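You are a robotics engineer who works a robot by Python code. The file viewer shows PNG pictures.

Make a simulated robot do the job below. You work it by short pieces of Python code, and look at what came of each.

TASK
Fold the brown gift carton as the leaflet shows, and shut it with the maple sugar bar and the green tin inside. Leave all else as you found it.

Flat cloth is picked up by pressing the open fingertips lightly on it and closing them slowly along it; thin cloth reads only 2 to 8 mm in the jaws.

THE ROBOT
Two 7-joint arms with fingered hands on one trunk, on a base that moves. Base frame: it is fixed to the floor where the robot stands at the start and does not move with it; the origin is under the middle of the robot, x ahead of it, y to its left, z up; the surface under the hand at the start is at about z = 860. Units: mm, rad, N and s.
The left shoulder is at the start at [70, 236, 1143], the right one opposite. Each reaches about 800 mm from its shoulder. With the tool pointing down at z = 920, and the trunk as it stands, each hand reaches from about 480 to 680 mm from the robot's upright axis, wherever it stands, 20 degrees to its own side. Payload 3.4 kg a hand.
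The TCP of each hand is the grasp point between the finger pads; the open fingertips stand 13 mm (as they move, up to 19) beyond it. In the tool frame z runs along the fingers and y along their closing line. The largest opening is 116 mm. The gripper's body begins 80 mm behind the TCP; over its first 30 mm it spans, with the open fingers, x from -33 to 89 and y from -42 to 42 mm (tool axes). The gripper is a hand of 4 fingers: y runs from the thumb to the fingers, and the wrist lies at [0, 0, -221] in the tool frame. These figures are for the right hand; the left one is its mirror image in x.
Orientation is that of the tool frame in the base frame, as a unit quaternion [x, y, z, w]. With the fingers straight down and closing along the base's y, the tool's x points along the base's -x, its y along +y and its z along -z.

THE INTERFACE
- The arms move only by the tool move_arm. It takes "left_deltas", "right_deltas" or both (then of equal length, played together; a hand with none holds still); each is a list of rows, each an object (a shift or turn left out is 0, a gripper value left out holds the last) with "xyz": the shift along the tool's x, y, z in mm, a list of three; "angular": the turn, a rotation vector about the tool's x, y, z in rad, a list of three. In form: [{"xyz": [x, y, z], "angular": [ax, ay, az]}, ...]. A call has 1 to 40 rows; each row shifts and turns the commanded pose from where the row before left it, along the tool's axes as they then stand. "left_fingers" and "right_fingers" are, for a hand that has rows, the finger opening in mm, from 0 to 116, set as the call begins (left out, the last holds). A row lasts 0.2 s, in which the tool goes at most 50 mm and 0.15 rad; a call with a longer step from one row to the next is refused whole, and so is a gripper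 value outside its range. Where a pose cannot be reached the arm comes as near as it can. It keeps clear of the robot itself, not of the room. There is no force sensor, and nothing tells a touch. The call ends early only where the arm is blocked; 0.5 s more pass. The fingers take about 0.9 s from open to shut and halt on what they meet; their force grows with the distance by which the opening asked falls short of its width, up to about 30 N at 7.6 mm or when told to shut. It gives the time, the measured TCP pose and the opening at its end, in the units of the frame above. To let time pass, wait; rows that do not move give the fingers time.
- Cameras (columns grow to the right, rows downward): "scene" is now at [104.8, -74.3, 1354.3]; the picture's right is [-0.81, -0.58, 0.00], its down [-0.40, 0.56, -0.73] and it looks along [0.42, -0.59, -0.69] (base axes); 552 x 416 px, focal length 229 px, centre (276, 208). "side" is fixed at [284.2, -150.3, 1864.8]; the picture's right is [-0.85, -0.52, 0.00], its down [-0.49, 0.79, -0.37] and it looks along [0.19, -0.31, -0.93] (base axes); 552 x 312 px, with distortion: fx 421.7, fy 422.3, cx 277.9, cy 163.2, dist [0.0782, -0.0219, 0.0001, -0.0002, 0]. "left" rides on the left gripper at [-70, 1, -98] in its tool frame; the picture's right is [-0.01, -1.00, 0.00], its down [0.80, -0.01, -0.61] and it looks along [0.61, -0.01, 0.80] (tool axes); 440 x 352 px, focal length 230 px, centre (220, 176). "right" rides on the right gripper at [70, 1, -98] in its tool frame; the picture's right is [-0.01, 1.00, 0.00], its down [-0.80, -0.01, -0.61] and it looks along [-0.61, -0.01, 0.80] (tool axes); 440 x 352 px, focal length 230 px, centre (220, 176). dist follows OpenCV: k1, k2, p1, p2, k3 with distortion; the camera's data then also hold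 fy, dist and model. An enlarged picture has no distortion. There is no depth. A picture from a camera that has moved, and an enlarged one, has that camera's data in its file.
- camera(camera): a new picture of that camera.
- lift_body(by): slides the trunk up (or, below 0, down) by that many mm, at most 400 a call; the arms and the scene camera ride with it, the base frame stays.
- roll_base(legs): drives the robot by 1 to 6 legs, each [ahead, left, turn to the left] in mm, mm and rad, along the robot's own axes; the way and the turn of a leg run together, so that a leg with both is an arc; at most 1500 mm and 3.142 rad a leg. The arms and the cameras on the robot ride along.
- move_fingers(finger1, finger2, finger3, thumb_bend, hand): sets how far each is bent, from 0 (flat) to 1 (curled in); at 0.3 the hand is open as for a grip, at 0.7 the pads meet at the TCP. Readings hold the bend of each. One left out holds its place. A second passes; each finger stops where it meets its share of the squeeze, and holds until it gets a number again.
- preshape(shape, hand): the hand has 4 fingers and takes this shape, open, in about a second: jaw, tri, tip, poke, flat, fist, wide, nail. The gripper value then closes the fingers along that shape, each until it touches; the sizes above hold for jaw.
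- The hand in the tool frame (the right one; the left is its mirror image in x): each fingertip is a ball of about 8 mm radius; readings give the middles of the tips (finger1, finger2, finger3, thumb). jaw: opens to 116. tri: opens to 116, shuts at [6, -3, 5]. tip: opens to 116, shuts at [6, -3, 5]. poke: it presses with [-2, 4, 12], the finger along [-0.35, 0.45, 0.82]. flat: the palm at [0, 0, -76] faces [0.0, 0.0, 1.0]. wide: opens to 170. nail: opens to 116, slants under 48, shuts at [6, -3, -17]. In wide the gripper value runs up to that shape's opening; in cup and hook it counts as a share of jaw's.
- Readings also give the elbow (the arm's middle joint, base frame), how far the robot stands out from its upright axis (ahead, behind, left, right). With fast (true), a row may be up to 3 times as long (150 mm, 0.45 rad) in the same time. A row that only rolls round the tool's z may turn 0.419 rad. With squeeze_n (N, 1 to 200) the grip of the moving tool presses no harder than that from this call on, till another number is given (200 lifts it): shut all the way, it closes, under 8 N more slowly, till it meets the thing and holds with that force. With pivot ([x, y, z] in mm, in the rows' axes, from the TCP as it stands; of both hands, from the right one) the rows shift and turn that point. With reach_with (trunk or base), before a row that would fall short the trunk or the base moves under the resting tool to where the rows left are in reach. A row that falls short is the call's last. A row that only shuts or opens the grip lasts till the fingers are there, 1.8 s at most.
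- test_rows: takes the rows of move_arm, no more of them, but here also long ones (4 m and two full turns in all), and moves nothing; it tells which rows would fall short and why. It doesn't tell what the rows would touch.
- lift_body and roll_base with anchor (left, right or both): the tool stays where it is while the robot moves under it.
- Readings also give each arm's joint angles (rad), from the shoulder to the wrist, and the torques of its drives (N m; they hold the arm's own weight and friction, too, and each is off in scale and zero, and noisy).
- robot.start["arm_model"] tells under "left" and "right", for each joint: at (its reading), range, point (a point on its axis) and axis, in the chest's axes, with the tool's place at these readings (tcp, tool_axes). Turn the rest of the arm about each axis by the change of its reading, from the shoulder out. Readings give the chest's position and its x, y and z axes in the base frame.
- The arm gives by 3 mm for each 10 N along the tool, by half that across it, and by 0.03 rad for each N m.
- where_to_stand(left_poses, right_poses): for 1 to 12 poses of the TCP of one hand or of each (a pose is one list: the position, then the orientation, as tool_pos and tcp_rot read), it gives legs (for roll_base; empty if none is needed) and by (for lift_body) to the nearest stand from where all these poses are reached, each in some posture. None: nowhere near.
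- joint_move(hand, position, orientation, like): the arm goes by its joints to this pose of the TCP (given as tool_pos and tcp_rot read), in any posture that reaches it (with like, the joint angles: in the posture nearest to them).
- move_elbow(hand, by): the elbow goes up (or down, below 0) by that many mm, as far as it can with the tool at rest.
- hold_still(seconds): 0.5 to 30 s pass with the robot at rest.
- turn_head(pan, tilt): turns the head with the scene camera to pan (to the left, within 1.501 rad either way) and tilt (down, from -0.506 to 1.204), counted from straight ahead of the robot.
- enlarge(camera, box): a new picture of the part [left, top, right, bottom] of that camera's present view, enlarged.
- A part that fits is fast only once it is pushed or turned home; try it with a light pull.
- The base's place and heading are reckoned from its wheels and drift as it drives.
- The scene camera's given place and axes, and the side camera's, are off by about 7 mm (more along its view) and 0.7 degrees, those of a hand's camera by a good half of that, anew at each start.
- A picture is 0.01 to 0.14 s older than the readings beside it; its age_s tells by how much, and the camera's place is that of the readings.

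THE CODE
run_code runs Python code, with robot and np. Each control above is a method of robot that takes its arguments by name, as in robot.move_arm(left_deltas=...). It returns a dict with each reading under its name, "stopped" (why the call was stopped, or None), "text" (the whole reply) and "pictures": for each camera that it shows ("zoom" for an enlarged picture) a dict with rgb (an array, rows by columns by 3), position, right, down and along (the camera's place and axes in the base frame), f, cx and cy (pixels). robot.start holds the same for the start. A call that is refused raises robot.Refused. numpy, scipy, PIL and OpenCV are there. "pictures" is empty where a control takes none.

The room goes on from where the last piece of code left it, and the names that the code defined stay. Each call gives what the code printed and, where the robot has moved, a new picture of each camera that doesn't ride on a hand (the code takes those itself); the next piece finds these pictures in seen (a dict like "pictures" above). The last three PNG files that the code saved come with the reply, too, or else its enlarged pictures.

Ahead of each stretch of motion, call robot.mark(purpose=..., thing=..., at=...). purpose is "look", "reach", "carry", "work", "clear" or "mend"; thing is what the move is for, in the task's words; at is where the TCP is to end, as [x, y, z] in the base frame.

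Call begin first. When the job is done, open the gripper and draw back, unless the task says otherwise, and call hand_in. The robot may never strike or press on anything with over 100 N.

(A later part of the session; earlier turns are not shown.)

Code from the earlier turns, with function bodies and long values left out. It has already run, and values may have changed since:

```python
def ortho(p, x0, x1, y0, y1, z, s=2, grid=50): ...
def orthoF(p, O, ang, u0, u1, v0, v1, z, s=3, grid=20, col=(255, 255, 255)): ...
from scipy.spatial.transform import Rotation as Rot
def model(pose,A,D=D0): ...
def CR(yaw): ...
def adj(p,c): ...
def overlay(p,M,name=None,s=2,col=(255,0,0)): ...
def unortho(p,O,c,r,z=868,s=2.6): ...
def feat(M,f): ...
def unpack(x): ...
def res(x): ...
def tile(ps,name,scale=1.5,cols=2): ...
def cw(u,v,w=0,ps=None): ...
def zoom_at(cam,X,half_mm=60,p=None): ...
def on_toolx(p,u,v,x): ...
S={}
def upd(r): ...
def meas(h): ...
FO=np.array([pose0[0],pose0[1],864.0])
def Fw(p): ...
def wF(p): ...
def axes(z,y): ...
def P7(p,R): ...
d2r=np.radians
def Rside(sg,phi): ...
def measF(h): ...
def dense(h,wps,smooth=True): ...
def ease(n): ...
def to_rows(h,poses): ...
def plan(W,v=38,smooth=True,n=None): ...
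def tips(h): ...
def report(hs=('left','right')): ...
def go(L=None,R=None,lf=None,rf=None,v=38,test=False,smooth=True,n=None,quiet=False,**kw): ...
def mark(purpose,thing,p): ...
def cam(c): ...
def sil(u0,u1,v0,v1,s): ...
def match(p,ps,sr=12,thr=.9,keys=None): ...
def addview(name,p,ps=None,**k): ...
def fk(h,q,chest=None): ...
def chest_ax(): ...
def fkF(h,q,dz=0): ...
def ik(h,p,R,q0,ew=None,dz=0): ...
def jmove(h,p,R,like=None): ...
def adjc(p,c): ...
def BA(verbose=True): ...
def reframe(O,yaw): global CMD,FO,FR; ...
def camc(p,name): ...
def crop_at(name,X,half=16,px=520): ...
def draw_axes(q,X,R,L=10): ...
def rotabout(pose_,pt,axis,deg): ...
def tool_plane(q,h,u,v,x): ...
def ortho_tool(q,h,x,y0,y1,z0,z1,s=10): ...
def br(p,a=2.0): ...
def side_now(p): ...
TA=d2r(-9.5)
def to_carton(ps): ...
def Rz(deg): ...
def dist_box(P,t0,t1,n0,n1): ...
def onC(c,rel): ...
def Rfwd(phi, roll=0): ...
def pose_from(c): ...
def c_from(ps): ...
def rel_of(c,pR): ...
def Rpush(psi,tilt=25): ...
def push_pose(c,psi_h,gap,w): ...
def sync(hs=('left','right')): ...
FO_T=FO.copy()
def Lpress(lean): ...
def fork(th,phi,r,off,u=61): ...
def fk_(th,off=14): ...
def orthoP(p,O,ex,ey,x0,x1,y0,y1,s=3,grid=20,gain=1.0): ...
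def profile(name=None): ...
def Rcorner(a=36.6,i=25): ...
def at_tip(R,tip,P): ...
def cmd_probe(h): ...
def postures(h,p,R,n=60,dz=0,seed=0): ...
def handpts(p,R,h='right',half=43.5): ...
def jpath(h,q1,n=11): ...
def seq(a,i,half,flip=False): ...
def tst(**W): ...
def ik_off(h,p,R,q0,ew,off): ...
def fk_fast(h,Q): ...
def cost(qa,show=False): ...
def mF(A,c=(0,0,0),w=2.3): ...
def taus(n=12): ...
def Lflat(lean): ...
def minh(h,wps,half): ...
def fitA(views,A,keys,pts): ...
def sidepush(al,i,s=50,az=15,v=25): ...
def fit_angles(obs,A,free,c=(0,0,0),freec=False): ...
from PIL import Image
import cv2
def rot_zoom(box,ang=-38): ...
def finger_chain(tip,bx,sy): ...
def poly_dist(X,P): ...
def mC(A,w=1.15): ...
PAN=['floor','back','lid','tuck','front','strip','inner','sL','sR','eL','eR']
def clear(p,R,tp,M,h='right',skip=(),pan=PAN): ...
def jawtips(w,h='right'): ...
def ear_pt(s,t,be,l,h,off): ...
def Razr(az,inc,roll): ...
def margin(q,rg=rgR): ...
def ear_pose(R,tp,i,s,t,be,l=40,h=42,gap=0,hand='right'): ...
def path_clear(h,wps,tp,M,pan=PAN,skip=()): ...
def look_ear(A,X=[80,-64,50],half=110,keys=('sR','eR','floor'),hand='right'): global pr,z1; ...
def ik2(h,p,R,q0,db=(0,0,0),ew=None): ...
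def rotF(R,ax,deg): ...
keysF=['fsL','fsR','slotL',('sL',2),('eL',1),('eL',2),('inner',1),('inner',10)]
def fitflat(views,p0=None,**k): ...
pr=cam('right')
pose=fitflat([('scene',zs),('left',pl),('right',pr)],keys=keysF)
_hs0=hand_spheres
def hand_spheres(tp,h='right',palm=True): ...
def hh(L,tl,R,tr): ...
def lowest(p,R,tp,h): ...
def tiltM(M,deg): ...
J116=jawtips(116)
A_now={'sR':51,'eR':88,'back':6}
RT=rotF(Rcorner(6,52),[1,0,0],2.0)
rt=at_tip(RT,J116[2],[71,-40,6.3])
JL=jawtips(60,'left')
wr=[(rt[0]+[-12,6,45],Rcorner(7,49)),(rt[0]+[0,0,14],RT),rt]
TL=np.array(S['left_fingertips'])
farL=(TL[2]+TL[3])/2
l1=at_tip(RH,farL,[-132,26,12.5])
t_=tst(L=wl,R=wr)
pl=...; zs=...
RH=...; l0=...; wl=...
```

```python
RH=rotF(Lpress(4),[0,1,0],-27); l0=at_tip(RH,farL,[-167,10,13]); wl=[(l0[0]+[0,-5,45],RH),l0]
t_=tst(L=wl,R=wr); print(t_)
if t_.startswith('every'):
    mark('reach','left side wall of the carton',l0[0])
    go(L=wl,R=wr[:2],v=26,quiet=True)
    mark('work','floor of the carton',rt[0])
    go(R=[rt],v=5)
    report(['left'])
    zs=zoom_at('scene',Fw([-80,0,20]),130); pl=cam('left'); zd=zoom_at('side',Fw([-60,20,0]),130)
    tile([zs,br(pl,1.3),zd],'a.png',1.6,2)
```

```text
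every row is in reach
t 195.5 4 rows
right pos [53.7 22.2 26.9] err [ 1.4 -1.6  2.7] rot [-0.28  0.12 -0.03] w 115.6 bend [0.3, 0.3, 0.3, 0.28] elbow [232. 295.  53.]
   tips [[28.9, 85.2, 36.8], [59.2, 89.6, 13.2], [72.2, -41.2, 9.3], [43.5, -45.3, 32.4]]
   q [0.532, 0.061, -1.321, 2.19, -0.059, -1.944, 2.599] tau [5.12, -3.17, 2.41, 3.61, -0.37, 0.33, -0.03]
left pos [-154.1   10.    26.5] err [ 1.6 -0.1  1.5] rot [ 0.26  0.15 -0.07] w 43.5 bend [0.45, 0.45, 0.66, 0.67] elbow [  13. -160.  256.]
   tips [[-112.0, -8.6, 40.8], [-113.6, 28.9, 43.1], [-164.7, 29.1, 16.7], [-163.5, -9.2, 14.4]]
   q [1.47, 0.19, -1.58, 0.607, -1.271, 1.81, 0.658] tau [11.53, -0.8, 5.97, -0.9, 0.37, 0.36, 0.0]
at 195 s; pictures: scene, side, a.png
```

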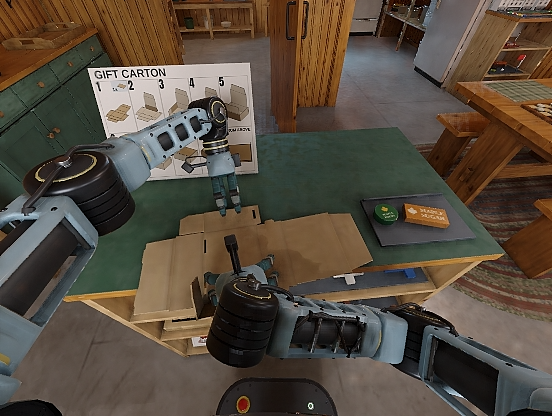

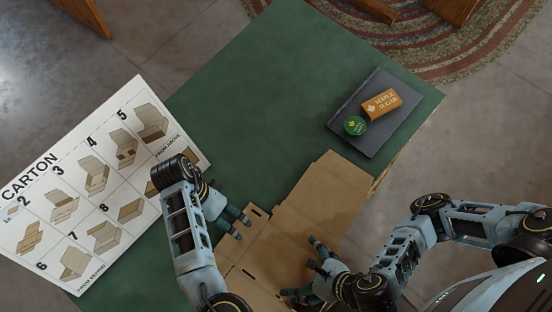

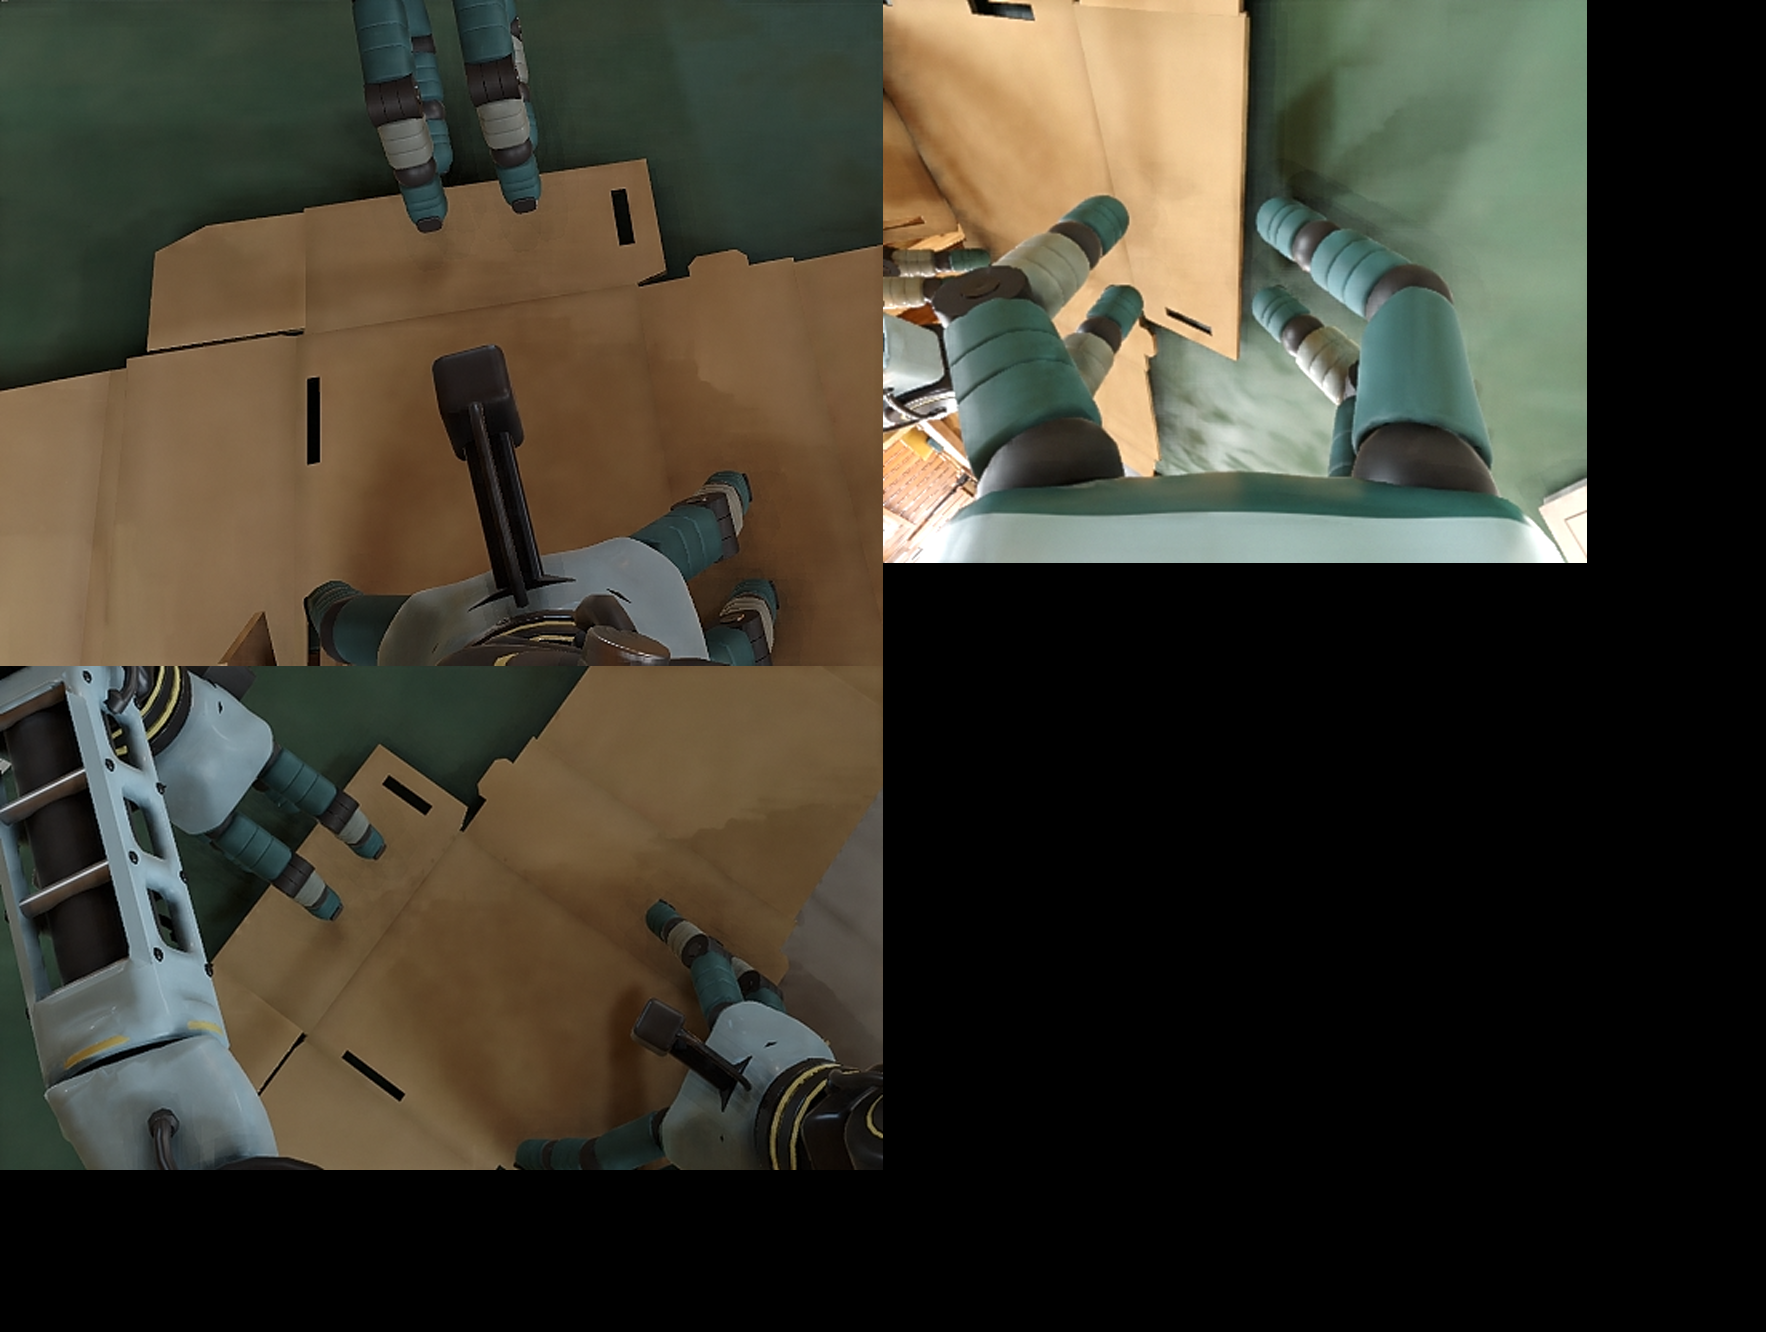

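```python
def tri(obs):
    A=np.zeros((3,3)); b=np.zeros(3)
    for q,uv in obs:
        d=np.array(q['right'])*(uv[0]-q['cx'])/q['f']+np.array(q['down'])*(uv[1]-q['cy'])/q['f']+np.array(q['along']); d/=np.linalg.norm(d)
        Pm=np.eye(3)-np.outer(d,d); A+=Pm; b+=Pm@np.array(q['position'])
    return wF(np.linalg.solve(A,b))
qs=camc(zs,'scene'); ql=camc(pl,'left')
print(tri([(qs,np.array([646,159])/1.6),(ql,np.array([1238-883,359])/1.6)]))
print(tri([(qs,np.array([305,208])/1.6),(ql,np.array([1249-883,13])/1.6)]))
print(tri([(qs,np.array([623,217])/1.6),(ql,np.array([1188-883,321])/1.6)]))
```

```text
[-149.617   81.881   11.152]
[-150.369  -62.867   10.542]
[-119.931   68.092   10.731]
at 195 s; pictures: none, as the robot has not moved
```

```python
RT2=rotF(RT,[1,0,0],1.2); rt2=at_tip(RT2,J116[2],[70.5,-40,3.0])
mark('work','floor of the carton',rt2[0])
go(R=[rt2],n=3)
zs=zoom_at('scene',Fw([-80,0,20]),130); pl=cam('left')
tile([zs,br(pl,1.3)],'a.png',1.6,2)
```

```text
t 196.4 3 rows
right pos [51.9 23.1 23.1] err [ 0.2 -0.3  0.9] rot [-0.16 -0.02 -0.12] w 115.7 bend [0.3, 0.3, 0.3, 0.28] elbow [232. 291.  50.]
   tips [[27.2, 85.9, 34.4], [57.6, 90.8, 11.0], [71.2, -42.1, 5.5], [41.6, -44.5, 27.0]]
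   q [0.538, 0.054, -1.33, 2.171, -0.065, -1.953, 2.592] tau [5.75, -3.65, 2.32, 2.83, -0.44, 0.12, -0.11]
at 196 s; pictures: scene, side, a.png
```

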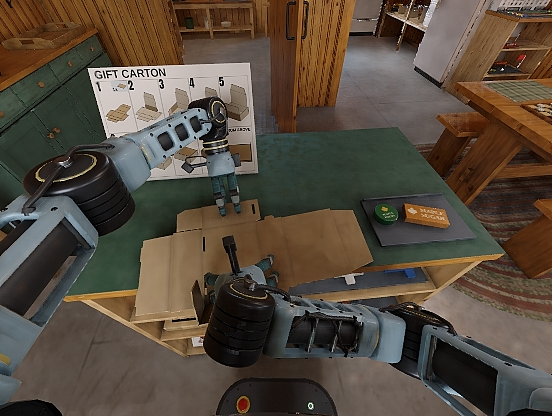

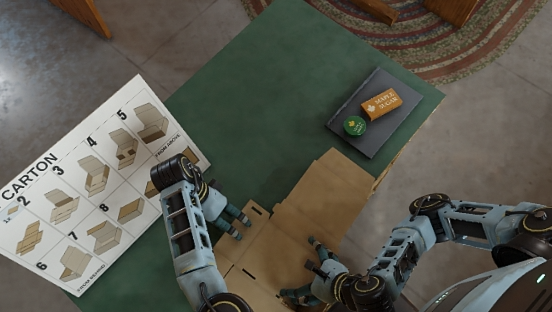

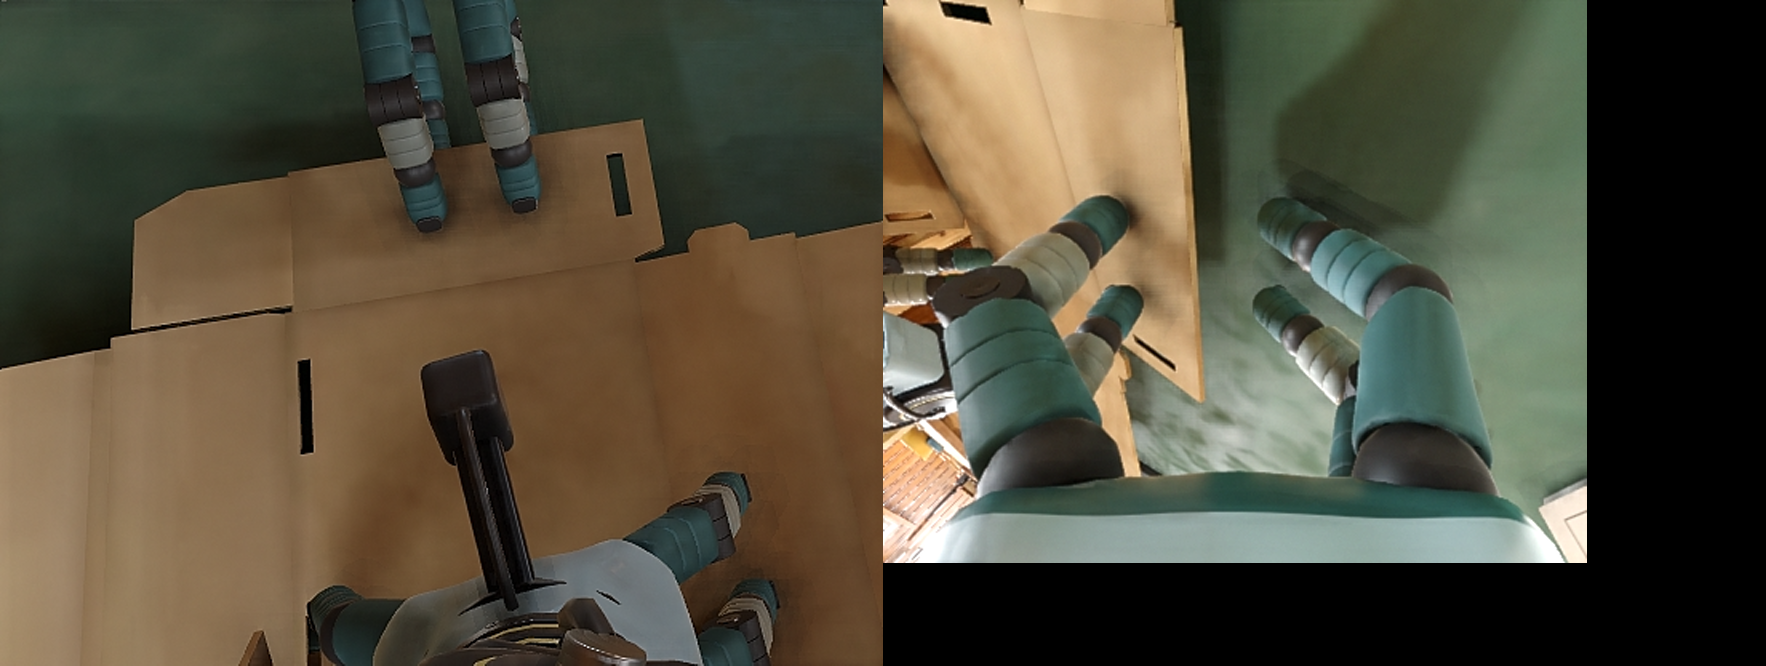

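```python
def Lwall(th,s=48,v=24,off=10.3,R=None):
    t=d2r(th); R=RH if R is None else R
    return at_tip(R,farL,[-86.3-s*np.cos(t)-off*np.sin(t),v,2.3+s*np.sin(t)-off*np.cos(t)])
RP=Rcorner(10,52); rp=at_tip(RP,J116[2],[17,-32,10.3]); print((rp[0]+np.array(J116)@RP.T).round(0))
for th in(45,90,120,140,155,168):
    l=Lwall(th); print(th,l[0].round(0),hh(l,TL,rp,J116),clear(*rp,J116,mC({'sL':th}),pan=['sL','eL']),clear(*l,TL,mC({'sL':th}),'left',pan=['sL','floor']),ik('left',*l,np.array(S['left_joint angles']))[0].round(2))
l1=at_tip(RH,farL,[-131,24,12.5]); print(tst(L=[l1]))
wr=[(rt2[0]+[-2,0,13],RT),(rp[0]+[8,0,16],RP),(rp[0]+[0,0,3],RP)]; print(tst(R=wr))
```

```text
[[-35.  93.  34.]
 [ -6.  98.  10.]
 [ 17. -32.  10.]
 [-12. -37.  34.]]
45 [-116.   24.   41.] (50.2, '2d0.0', '1d0.1') {'sL': (53.4, '1d0.0'), 'eL': (77.3, 'Td0.0')} {'sL': (-1.0, 'Td0.0'), 'floor': (39.0, 'Td0.0')} [ 1.48  0.33 -1.56  0.96 -1.23  1.77  0.88]
90 [-85.  24.  62.] (34.9, '2d1.0', 'cam') {'sL': (43.1, '1d0.0'), 'eL': (69.2, 'Td0.0')} {'sL': (-0.8, 'Td0.0'), 'floor': (40.7, 'Td0.0')} [ 1.5   0.43 -1.54  1.2  -1.2   1.75  1.02]
120 [-60.  24.  61.] (16.5, '2d1.0', 'cam') {'sL': (21.1, '1d0.0'), 'eL': (45.4, 'Td0.0')} {'sL': (0.1, 'Td0.0'), 'floor': (38.7, 'Td0.0')} [ 1.5   0.49 -1.54  1.36 -1.19  1.71  1.11]
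140 [-45.  24.  53.] (9.9, '1d0.1', 'Tp0.3') {'sL': (3.9, '1d0.1'), 'eL': (28.5, 'Td0.0')} {'sL': (0.8, 'Td0.0'), 'floor': (30.7, 'Td0.0')} [ 1.48  0.52 -1.55  1.44 -1.19  1.68  1.15]
155 [-36.  24.  44.] (4.3, '1d0.4', 'Tp0.3') {'sL': (5.3, '1d0.0'), 'eL': (22.7, 'Td0.0')} {'sL': (1.4, 'Td0.0'), 'floor': (21.6, 'Td0.0')} [ 1.47  0.54 -1.56  1.48 -1.2   1.65  1.17]
168 [-30.  24.  34.] (1.1, '1d0.7', 'Tp0.5') {'sL': (12.8, 'Td0.0'), 'eL': (25.9, 'Td0.0')} {'sL': (1.9, 'Td0.0'), 'floor': (12.0, 'Td0.0')} [ 1.45  0.55 -1.56  1.51 -1.21  1.63  1.18]
every row is in reach
every row is in reach
at 196 s; pictures: scene, side
```

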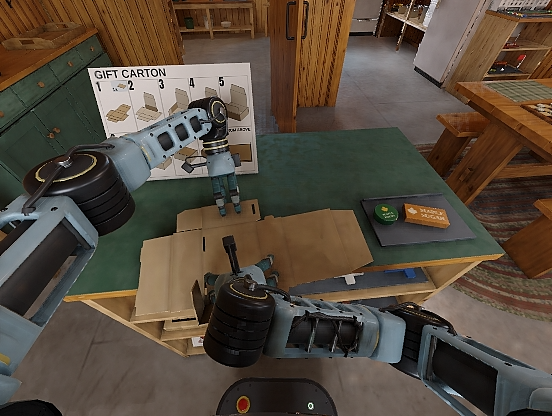

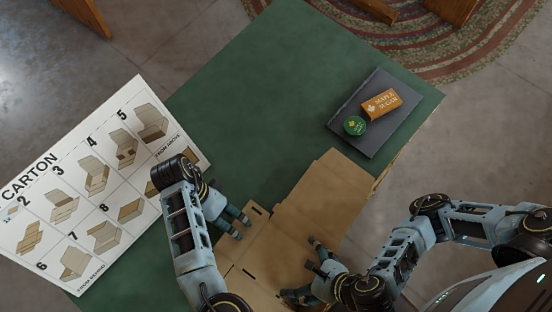

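```python
mark('reach','left side wall of the carton',l1[0])
go(L=[l1],v=16)
rpp=(rp[0]+[-1.5,0,-6],RP)
mark('work','floor of the carton',rpp[0])
go(R=wr,v=20,quiet=True); go(R=[rpp],v=5)
zs=zoom_at('scene',Fw([-40,-30,10]),170); pl=cam('left')
p_=fitflat([('scene',zs)],keys=['fsL','fsR',('inner',1),('inner',10)])
Image.fromarray(np.hstack([cv2.resize(overlay(camc(zs,'scene'),mF({**A_now,'sL':25,'back':0})),(934,704)),overlay(camc(pl,'left'),mF({**A_now,'sL':25,'back':0}))])).save('a.png')
```

```text
t 198.3 4 rows
left pos [-118.8   24.3   25.2] err [0.9 0.2 0.7] rot [ 0.26  0.15 -0.07] w 43.5 bend [0.45, 0.45, 0.66, 0.67] elbow [  10. -193.  256.]
   tips [[-77.2, 5.5, 40.0], [-78.3, 43.2, 41.8], [-129.5, 43.4, 15.4], [-128.2, 5.1, 13.1]]
   q [1.456, 0.326, -1.562, 0.948, -1.248, 1.745, 0.859] tau [11.23, -0.78, 8.1, -0.98, 0.36, 0.28, -0.04]
t 201.3 2 rows
right pos [-5.5 30.  25.6] err [ 2.2 -1.   5.7] rot [ 0.36  0.15 -0.18] w 116.1 bend [0.3, 0.29, 0.29, 0.28] elbow [219. 309.  59.]
   tips [[-34.5, 91.4, 34.0], [-4.7, 97.7, 10.8], [18.7, -33.5, 10.8], [-11.1, -37.9, 32.6]]
   q [0.574, 0.098, -1.171, 2.082, 0.072, -1.766, 2.463] tau [3.6, 0.69, 1.38, 0.0, 0.42, -0.31, -0.06]
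n 1 med 0.0 at [-0.8 -1.3  2.3] yaw -0.09
at 201 s; pictures: scene, side, a.png
```

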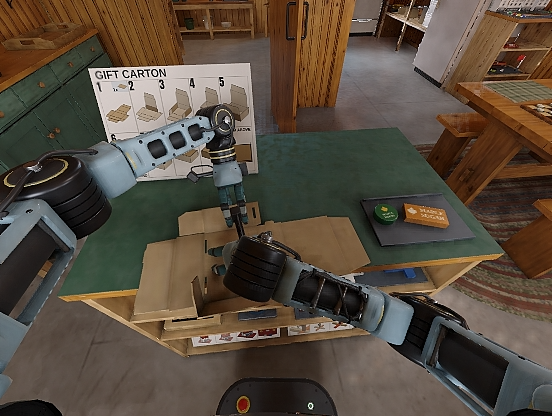

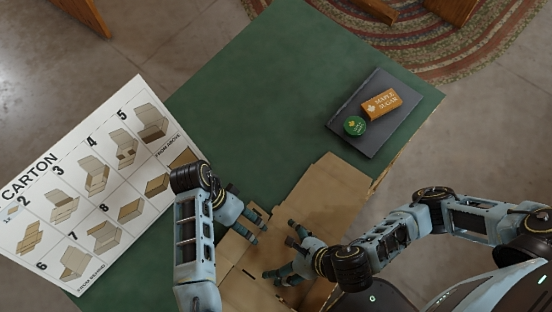

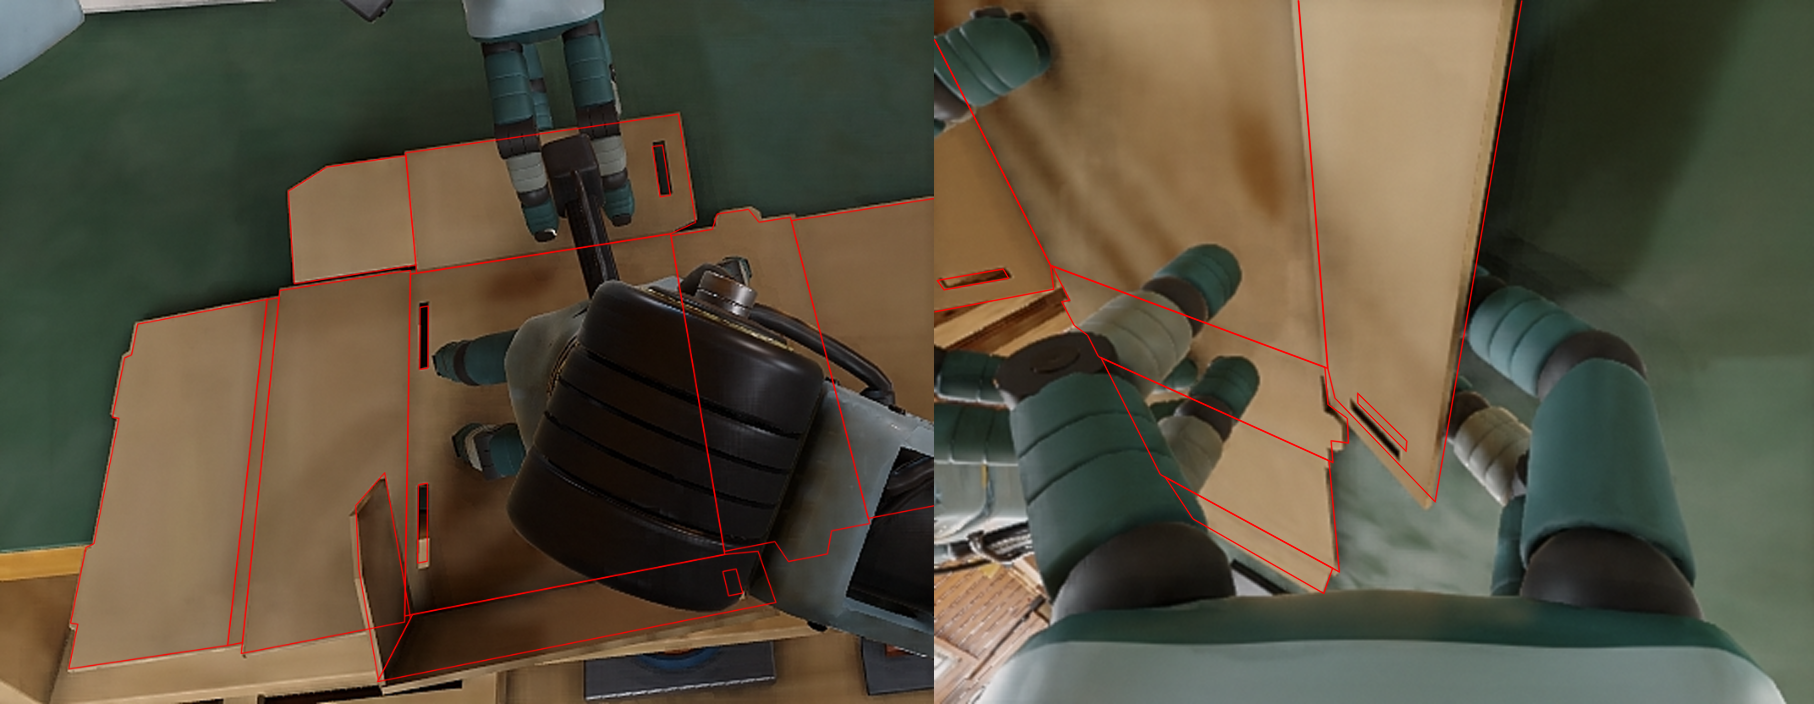

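```python
arc=[Lwall(t) for t in(30,50,70,88,102)]
print(tst(L=arc)); mark('work','left side wall of the carton',arc[-1][0])
go(L=arc,R=[(rpp[0]+[0,0,-1.5],RP)],v=18)
def lookL(A,X=[-60,0,30],half=120,keys=('sL','eL','floor','slotL','fsL','fsR')):
    global zs,pl
    zs=zoom_at('scene',Fw(X),half); pl=cam('left'); M=mF({**A_now,**A}); M={k:M[k] for k in keys}
    Image.fromarray(np.hstack([cv2.resize(overlay(camc(zs,'scene'),M),(934,704)),overlay(camc(pl,'left'),M)])).save('a.png')
lookL({'sL':102})
```

```text
every row is in reach
t 203.1 6 rows
left pos [-74.8  24.1  64.1] err [0.3 0.1 0.7] rot [-0.02  0.21  0.04] w 39.6 bend [0.45, 0.45, 0.65, 0.67] elbow [  11. -233.  268.]
   tips [[-33.2, 5.5, 79.0], [-34.4, 43.2, 80.5], [-86.5, 42.9, 54.1], [-81.6, 5.6, 55.1]]
   q [1.496, 0.475, -1.524, 1.293, -1.199, 1.74, 1.07] tau [10.18, -0.54, 9.24, -0.1, 0.88, 0.68, 0.06]
right pos [-5.7 30.6 25.5] err [ 1.9 -0.3  7.1] rot [-0.16 -0.06  0.  ] w 115.7 bend [0.3, 0.29, 0.29, 0.28] elbow [221. 308.  58.]
   tips [[-35.0, 92.0, 33.3], [-5.1, 98.2, 10.1], [18.7, -32.8, 11.4], [-11.2, -37.2, 33.1]]
   q [0.569, 0.101, -1.166, 2.084, 0.077, -1.756, 2.461] tau [3.28, 0.28, 0.96, -0.64, 0.42, -0.46, -0.05]
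at 203 s; pictures: scene, side, a.png
```

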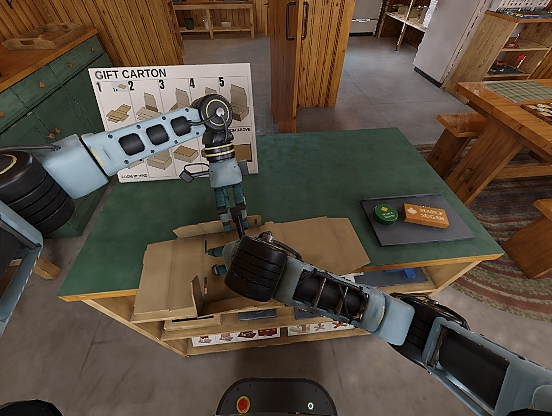

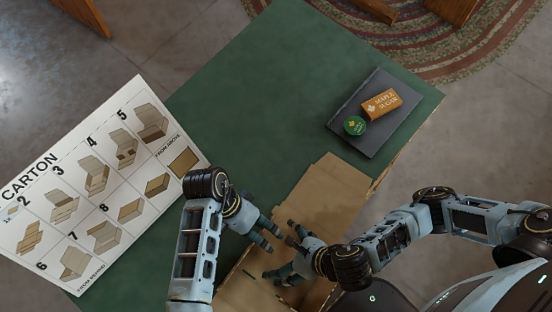

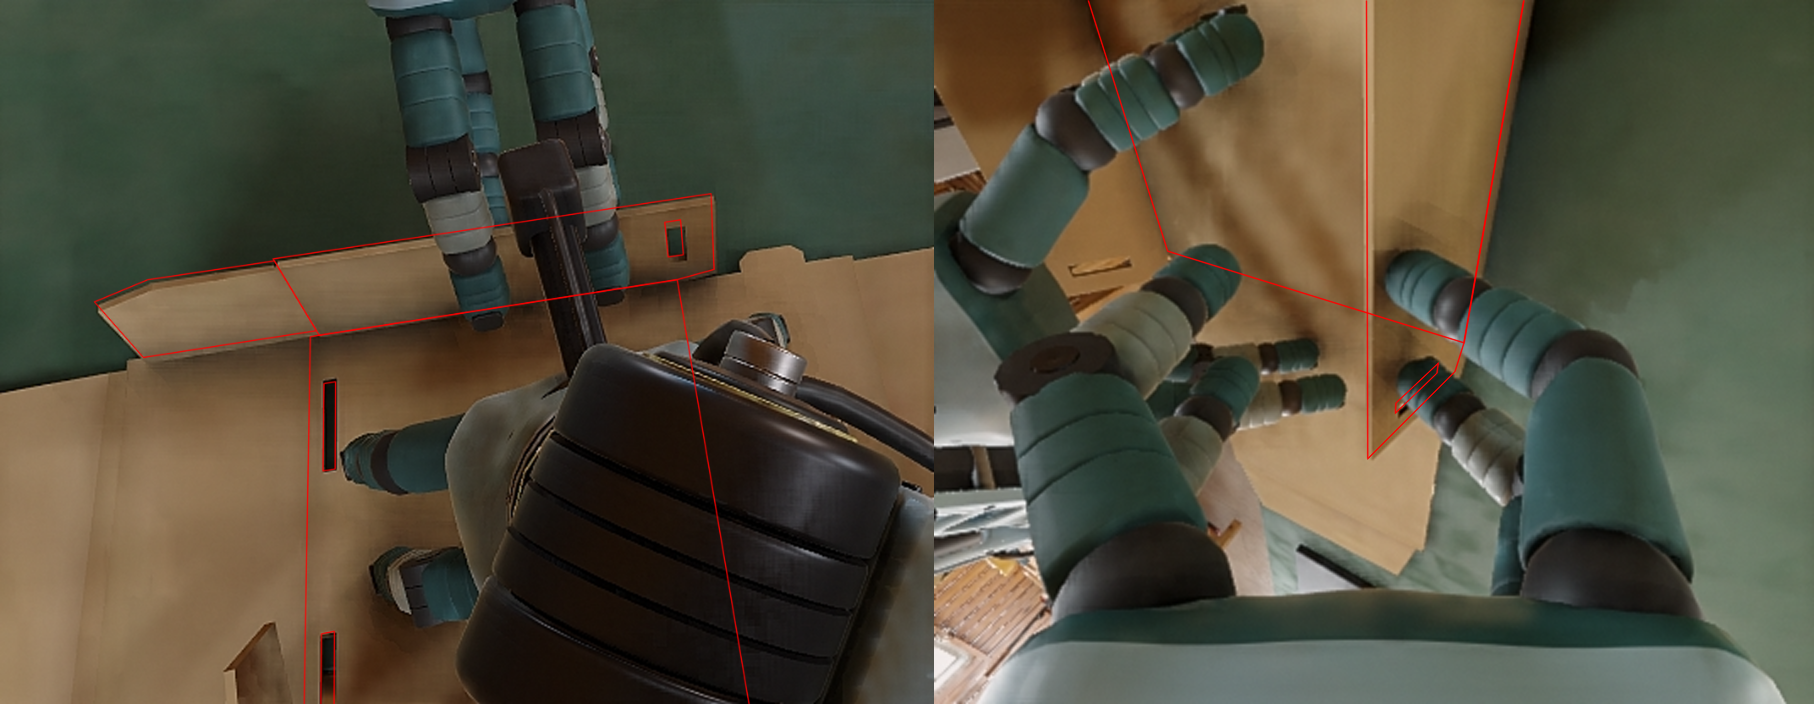

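```python
mark('work','left side wall of the carton',Lwall(112)[0])
go(L=[Lwall(112)],n=3)
lookL({'sL':112}); print(S['left_fingertips'])
```

```text
t 204.5 3 rows
left pos [-66.7  23.9  64.2] err [-0.1 -0.1  1.6] rot [ 0.02  0.21 -0.12] w 41.9 bend [0.45, 0.45, 0.68, 0.66] elbow [  14. -240.  262.]
   tips [[-25.2, 5.2, 79.0], [-26.2, 42.9, 80.6], [-76.1, 43.7, 57.3], [-76.0, 6.2, 54.4]]
   q [1.492, 0.492, -1.524, 1.339, -1.197, 1.73, 1.094] tau [9.68, -0.99, 9.29, 0.44, 1.09, 0.84, 0.05]
[[-19.0, 43.8, 4.2], [18.8, 43.5, 4.9], [19.6, -11.5, 3.3], [-18.0, -12.7, 3.3]]
at 204 s; pictures: scene, side, a.png
```

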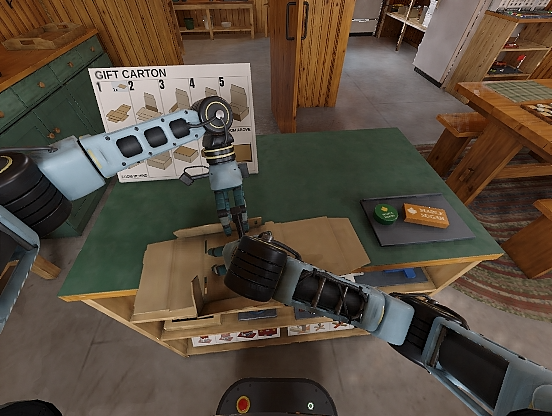

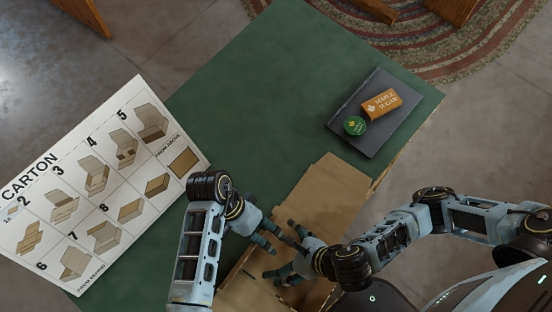

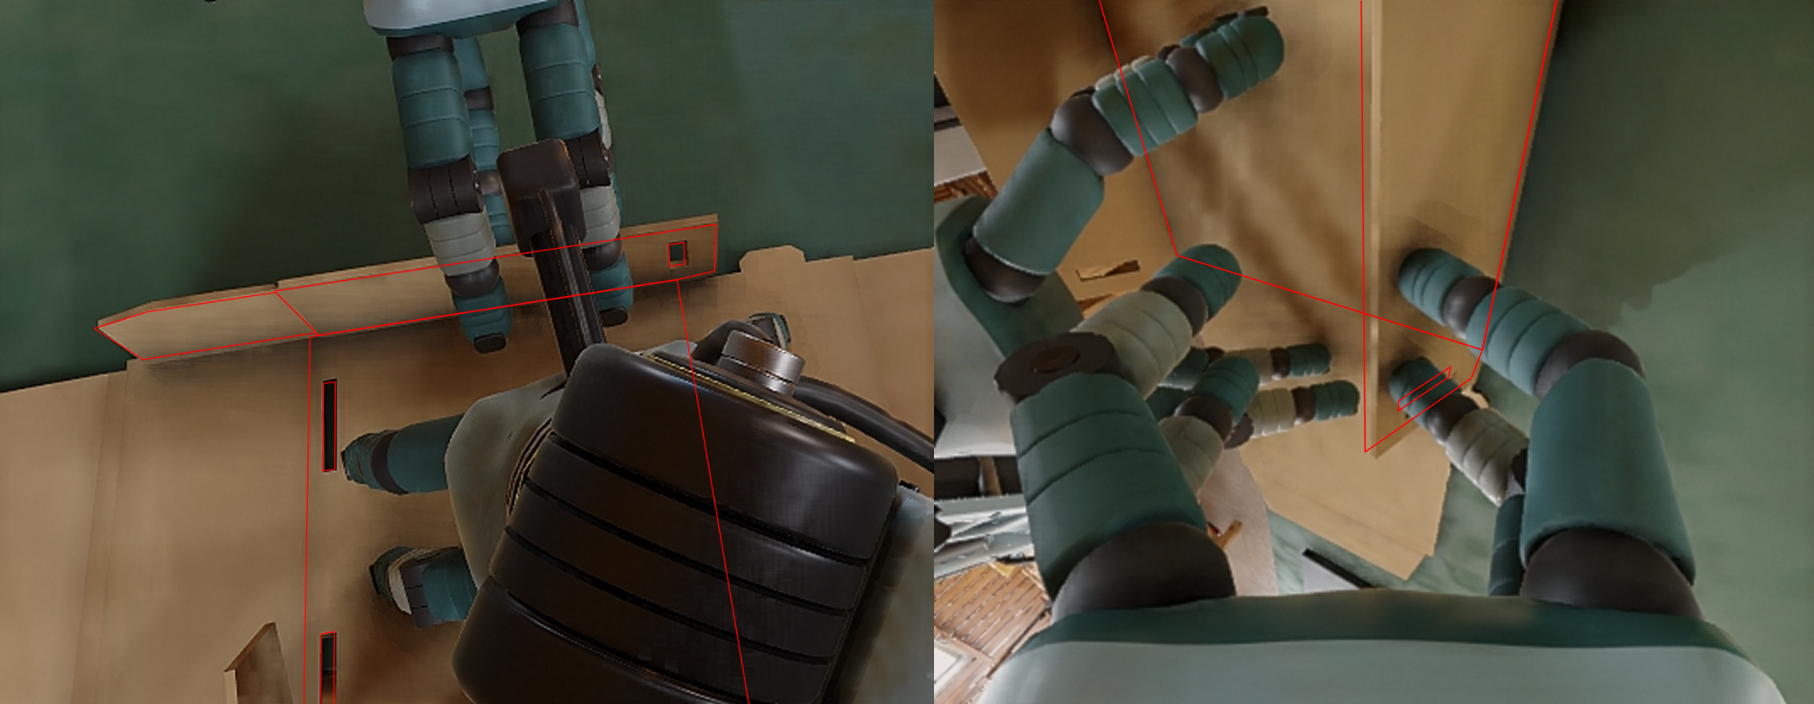

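```python
arc=[Lwall(t,s=46) for t in(122,132)]
mark('work','left side wall of the carton',arc[-1][0])
go(L=arc,v=9)
lookL({'sL':131}); print(S['left_fingertips']); print(hh(measF('left'),S['left_fingertips'],measF('right'),S['right_fingertips']))
```

```text
t 205.5 2 rows
left pos [-58.6  23.3  65.9] err [-6.7 -0.7 10.6] rot [-0.41  1.46 -0.33] w 44.9 bend [0.45, 0.45, 0.65, 0.68] elbow [  15. -246.  269.]
   tips [[-16.8, 4.5, 80.0], [-17.7, 42.2, 81.3], [-70.1, 43.4, 56.5], [-68.2, 6.0, 51.7]]
   q [1.497, 0.517, -1.524, 1.41, -1.21, 1.716, 1.134] tau [0.91, -3.23, -0.79, 3.42, 2.26, 0.59, 0.2]
[[-19.0, 43.8, 4.2], [18.8, 43.5, 4.9], [19.8, -14.5, 4.8], [-17.8, -14.7, 7.6]]
(13.4, '2d1.0', 'cam')
at 206 s; pictures: scene, side, a.png
```

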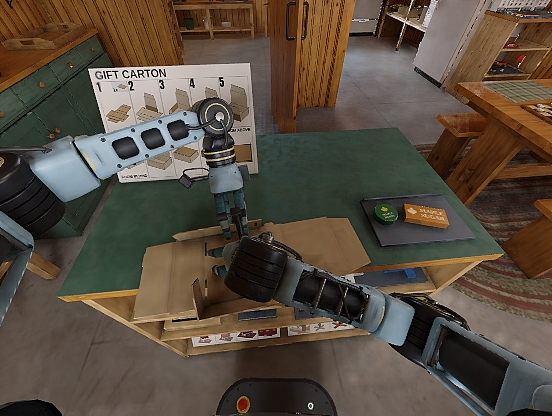

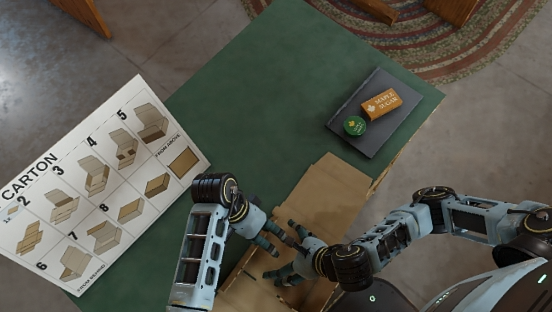

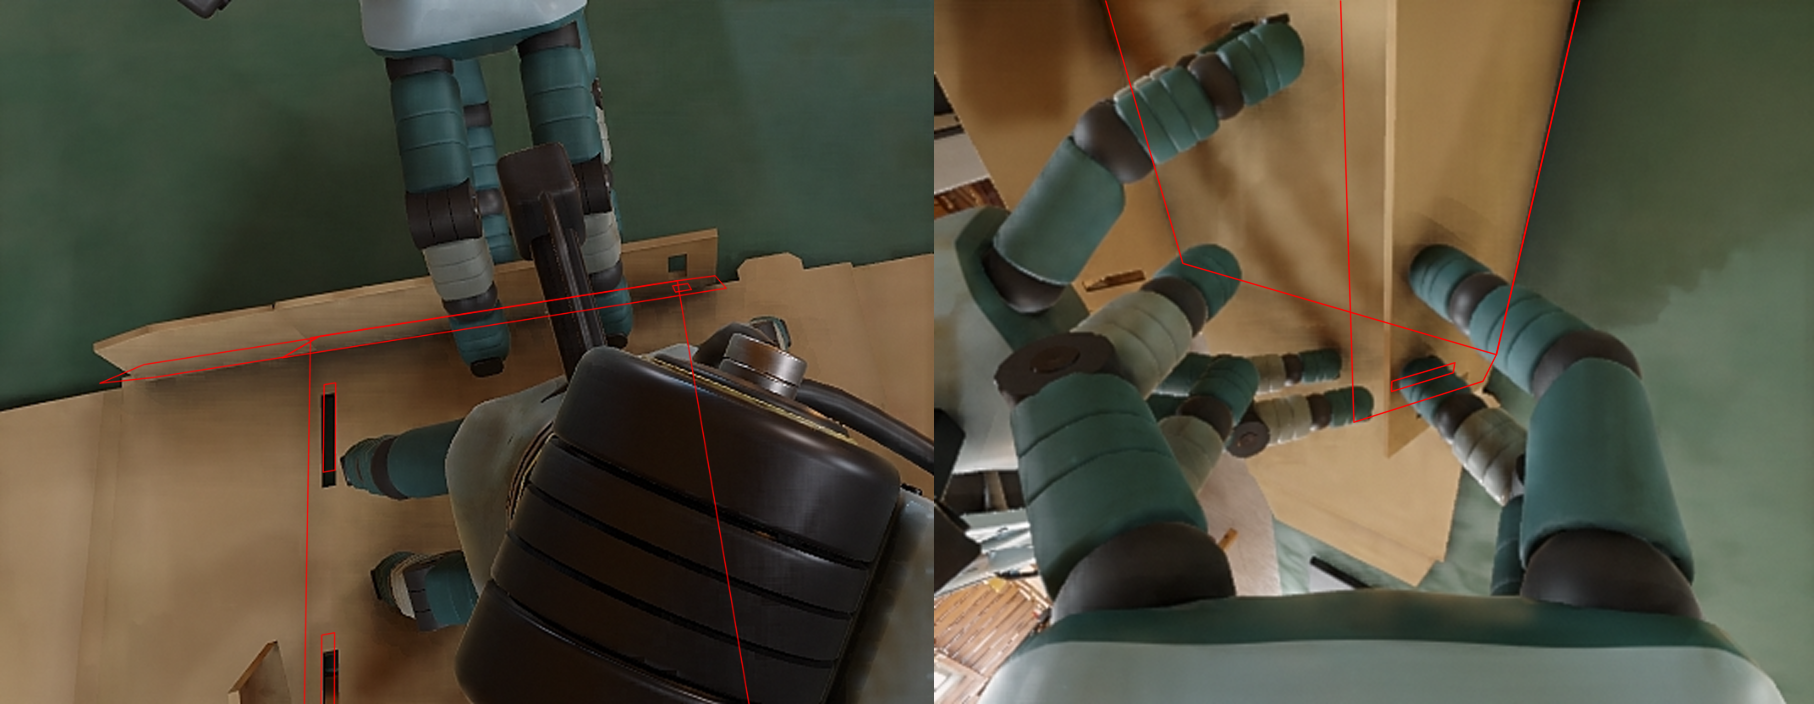

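```python
arc=[Lwall(t,s=49) for t in(108,90,70,48)]
arc=[(p+[4,0,0],R) for p,R in arc]; arc[-1]=(arc[-1][0]+[-3,0,0],RH)
print(tst(L=arc)); mark('clear','left side wall of the carton',arc[-1][0])
go(L=arc,v=20)
zs=zoom_at('scene',Fw([-40,-30,10]),170); pl=cam('left')
p_=fitflat([('scene',zs)],keys=['fsL','fsR',('inner',1),('inner',10)],thr=.8)
lookL({'sL':55},X=[-40,-30,10],half=170,keys=PAN+['fsL','fsR','slotL'])
```

```text
every row is in reach
t 207.9 6 rows
left pos [-111.7   25.1   44.8] err [2.7 1.1 1. ] rot [ 0.1   0.14 -0.11] w 43.0 bend [0.45, 0.45, 0.66, 0.66] elbow [  10. -199.  258.]
   tips [[-70.2, 6.4, 59.7], [-71.3, 44.1, 61.3], [-122.5, 44.9, 35.8], [-120.8, 6.6, 33.2]]
   q [1.477, 0.347, -1.543, 0.997, -1.239, 1.77, 0.897] tau [11.91, -0.89, 8.08, -0.94, 0.42, 0.37, -0.07]
n 1 med 0.0 at [10.5 -0.   2.3] yaw 0.91
at 208 s; pictures: scene, side, a.png
```

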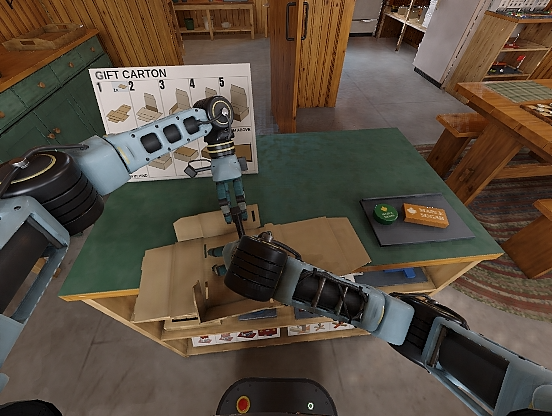

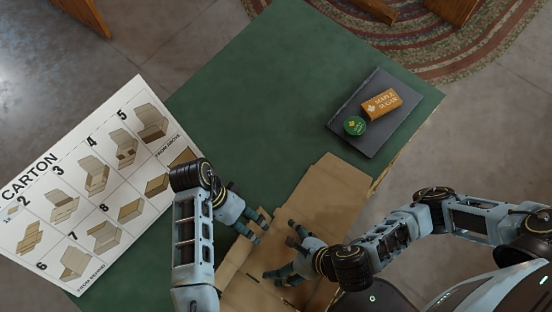

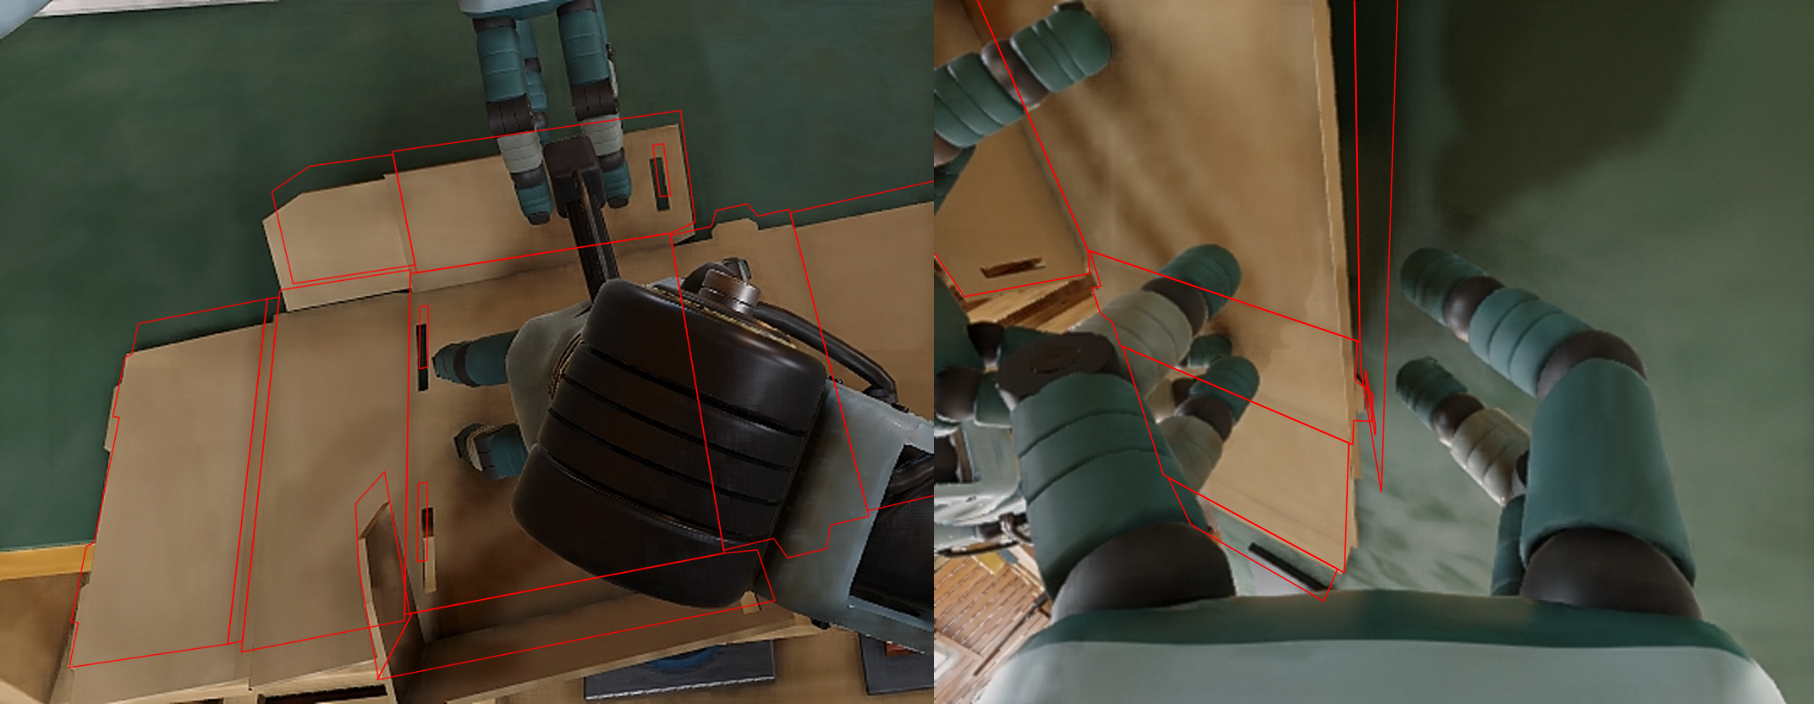

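```python
k_=934/552; q1=camc(zs,'scene')
obs=[(q1,('inner',1),np.array([130,353])/k_),(q1,('front',1),np.array([276,314])/k_),(q1,'fsL',np.array([422,357])/k_),(q1,'fsR',np.array([429,550])/k_),(q1,('sL',2),np.array([678,125])/k_),(q1,('sL',1),np.array([385,175])/k_),(q1,'slotL',np.array([660,183])/k_),(q1,('eL',2),np.array([264,220])/k_),(q1,('eL',1),np.array([287,310])/k_),(q1,('front',2),np.array([251,689])/k_)]
x=fit_angles(obs,{**A_now,'sL':55,'eL':0},['sL','eL'],freec=True)
def apply_c(c):
    global pose
    O=Fw([c[0],c[1],0]); pose=np.array([O[0],O[1],pose[2],pose[3]-d2r(c[2])]); reframe([pose[0],pose[1],FO[2]],pose[3])
apply_c(x[2:]); A_now.update(sL=x[0],eL=x[1],back=0)
pose=fitflat([('scene',zs)],keys=['fsL','fsR',('inner',1),('front',1)],thr=.8,sr=5)
lookL({},X=[-40,-30,10],half=190,keys=PAN+['fsL','fsR','slotL'])
def edgeF():
    n=np.array([np.cos(TA),np.sin(TA),0]) if abs(TA)<3 else np.array([np.cos(d2r(TA)),np.sin(d2r(TA)),0]); t=np.array([n[1],-n[0],0])
    a,b=[wF(np.array(FO_T)-195*n+s*t) for s in(-300,100)]; k=(b[0]-a[0])/(b[1]-a[1]); return a[0]-k*a[1],k
print(TA,edgeF())
```

```text
{'sL': np.float64(58.8), 'eL': np.float64(1.4)} [10.5  1.6 -1.9] res [-0.   0.5 -0.7  0.7  1.   0.8  0.5 -1.2  0.4 -0.2  0.2 -0.5  0.3  0.9 -1.1 -0.5  0.2 -0.  -0.7 -0.4]
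n 2 med 0.1 at [-1.9 -0.5  2.3] yaw 0.54
-0.16580627893946132 (np.float64(37.073690995328676), np.float64(0.1212614247609735))
at 208 s; pictures: a.png
```

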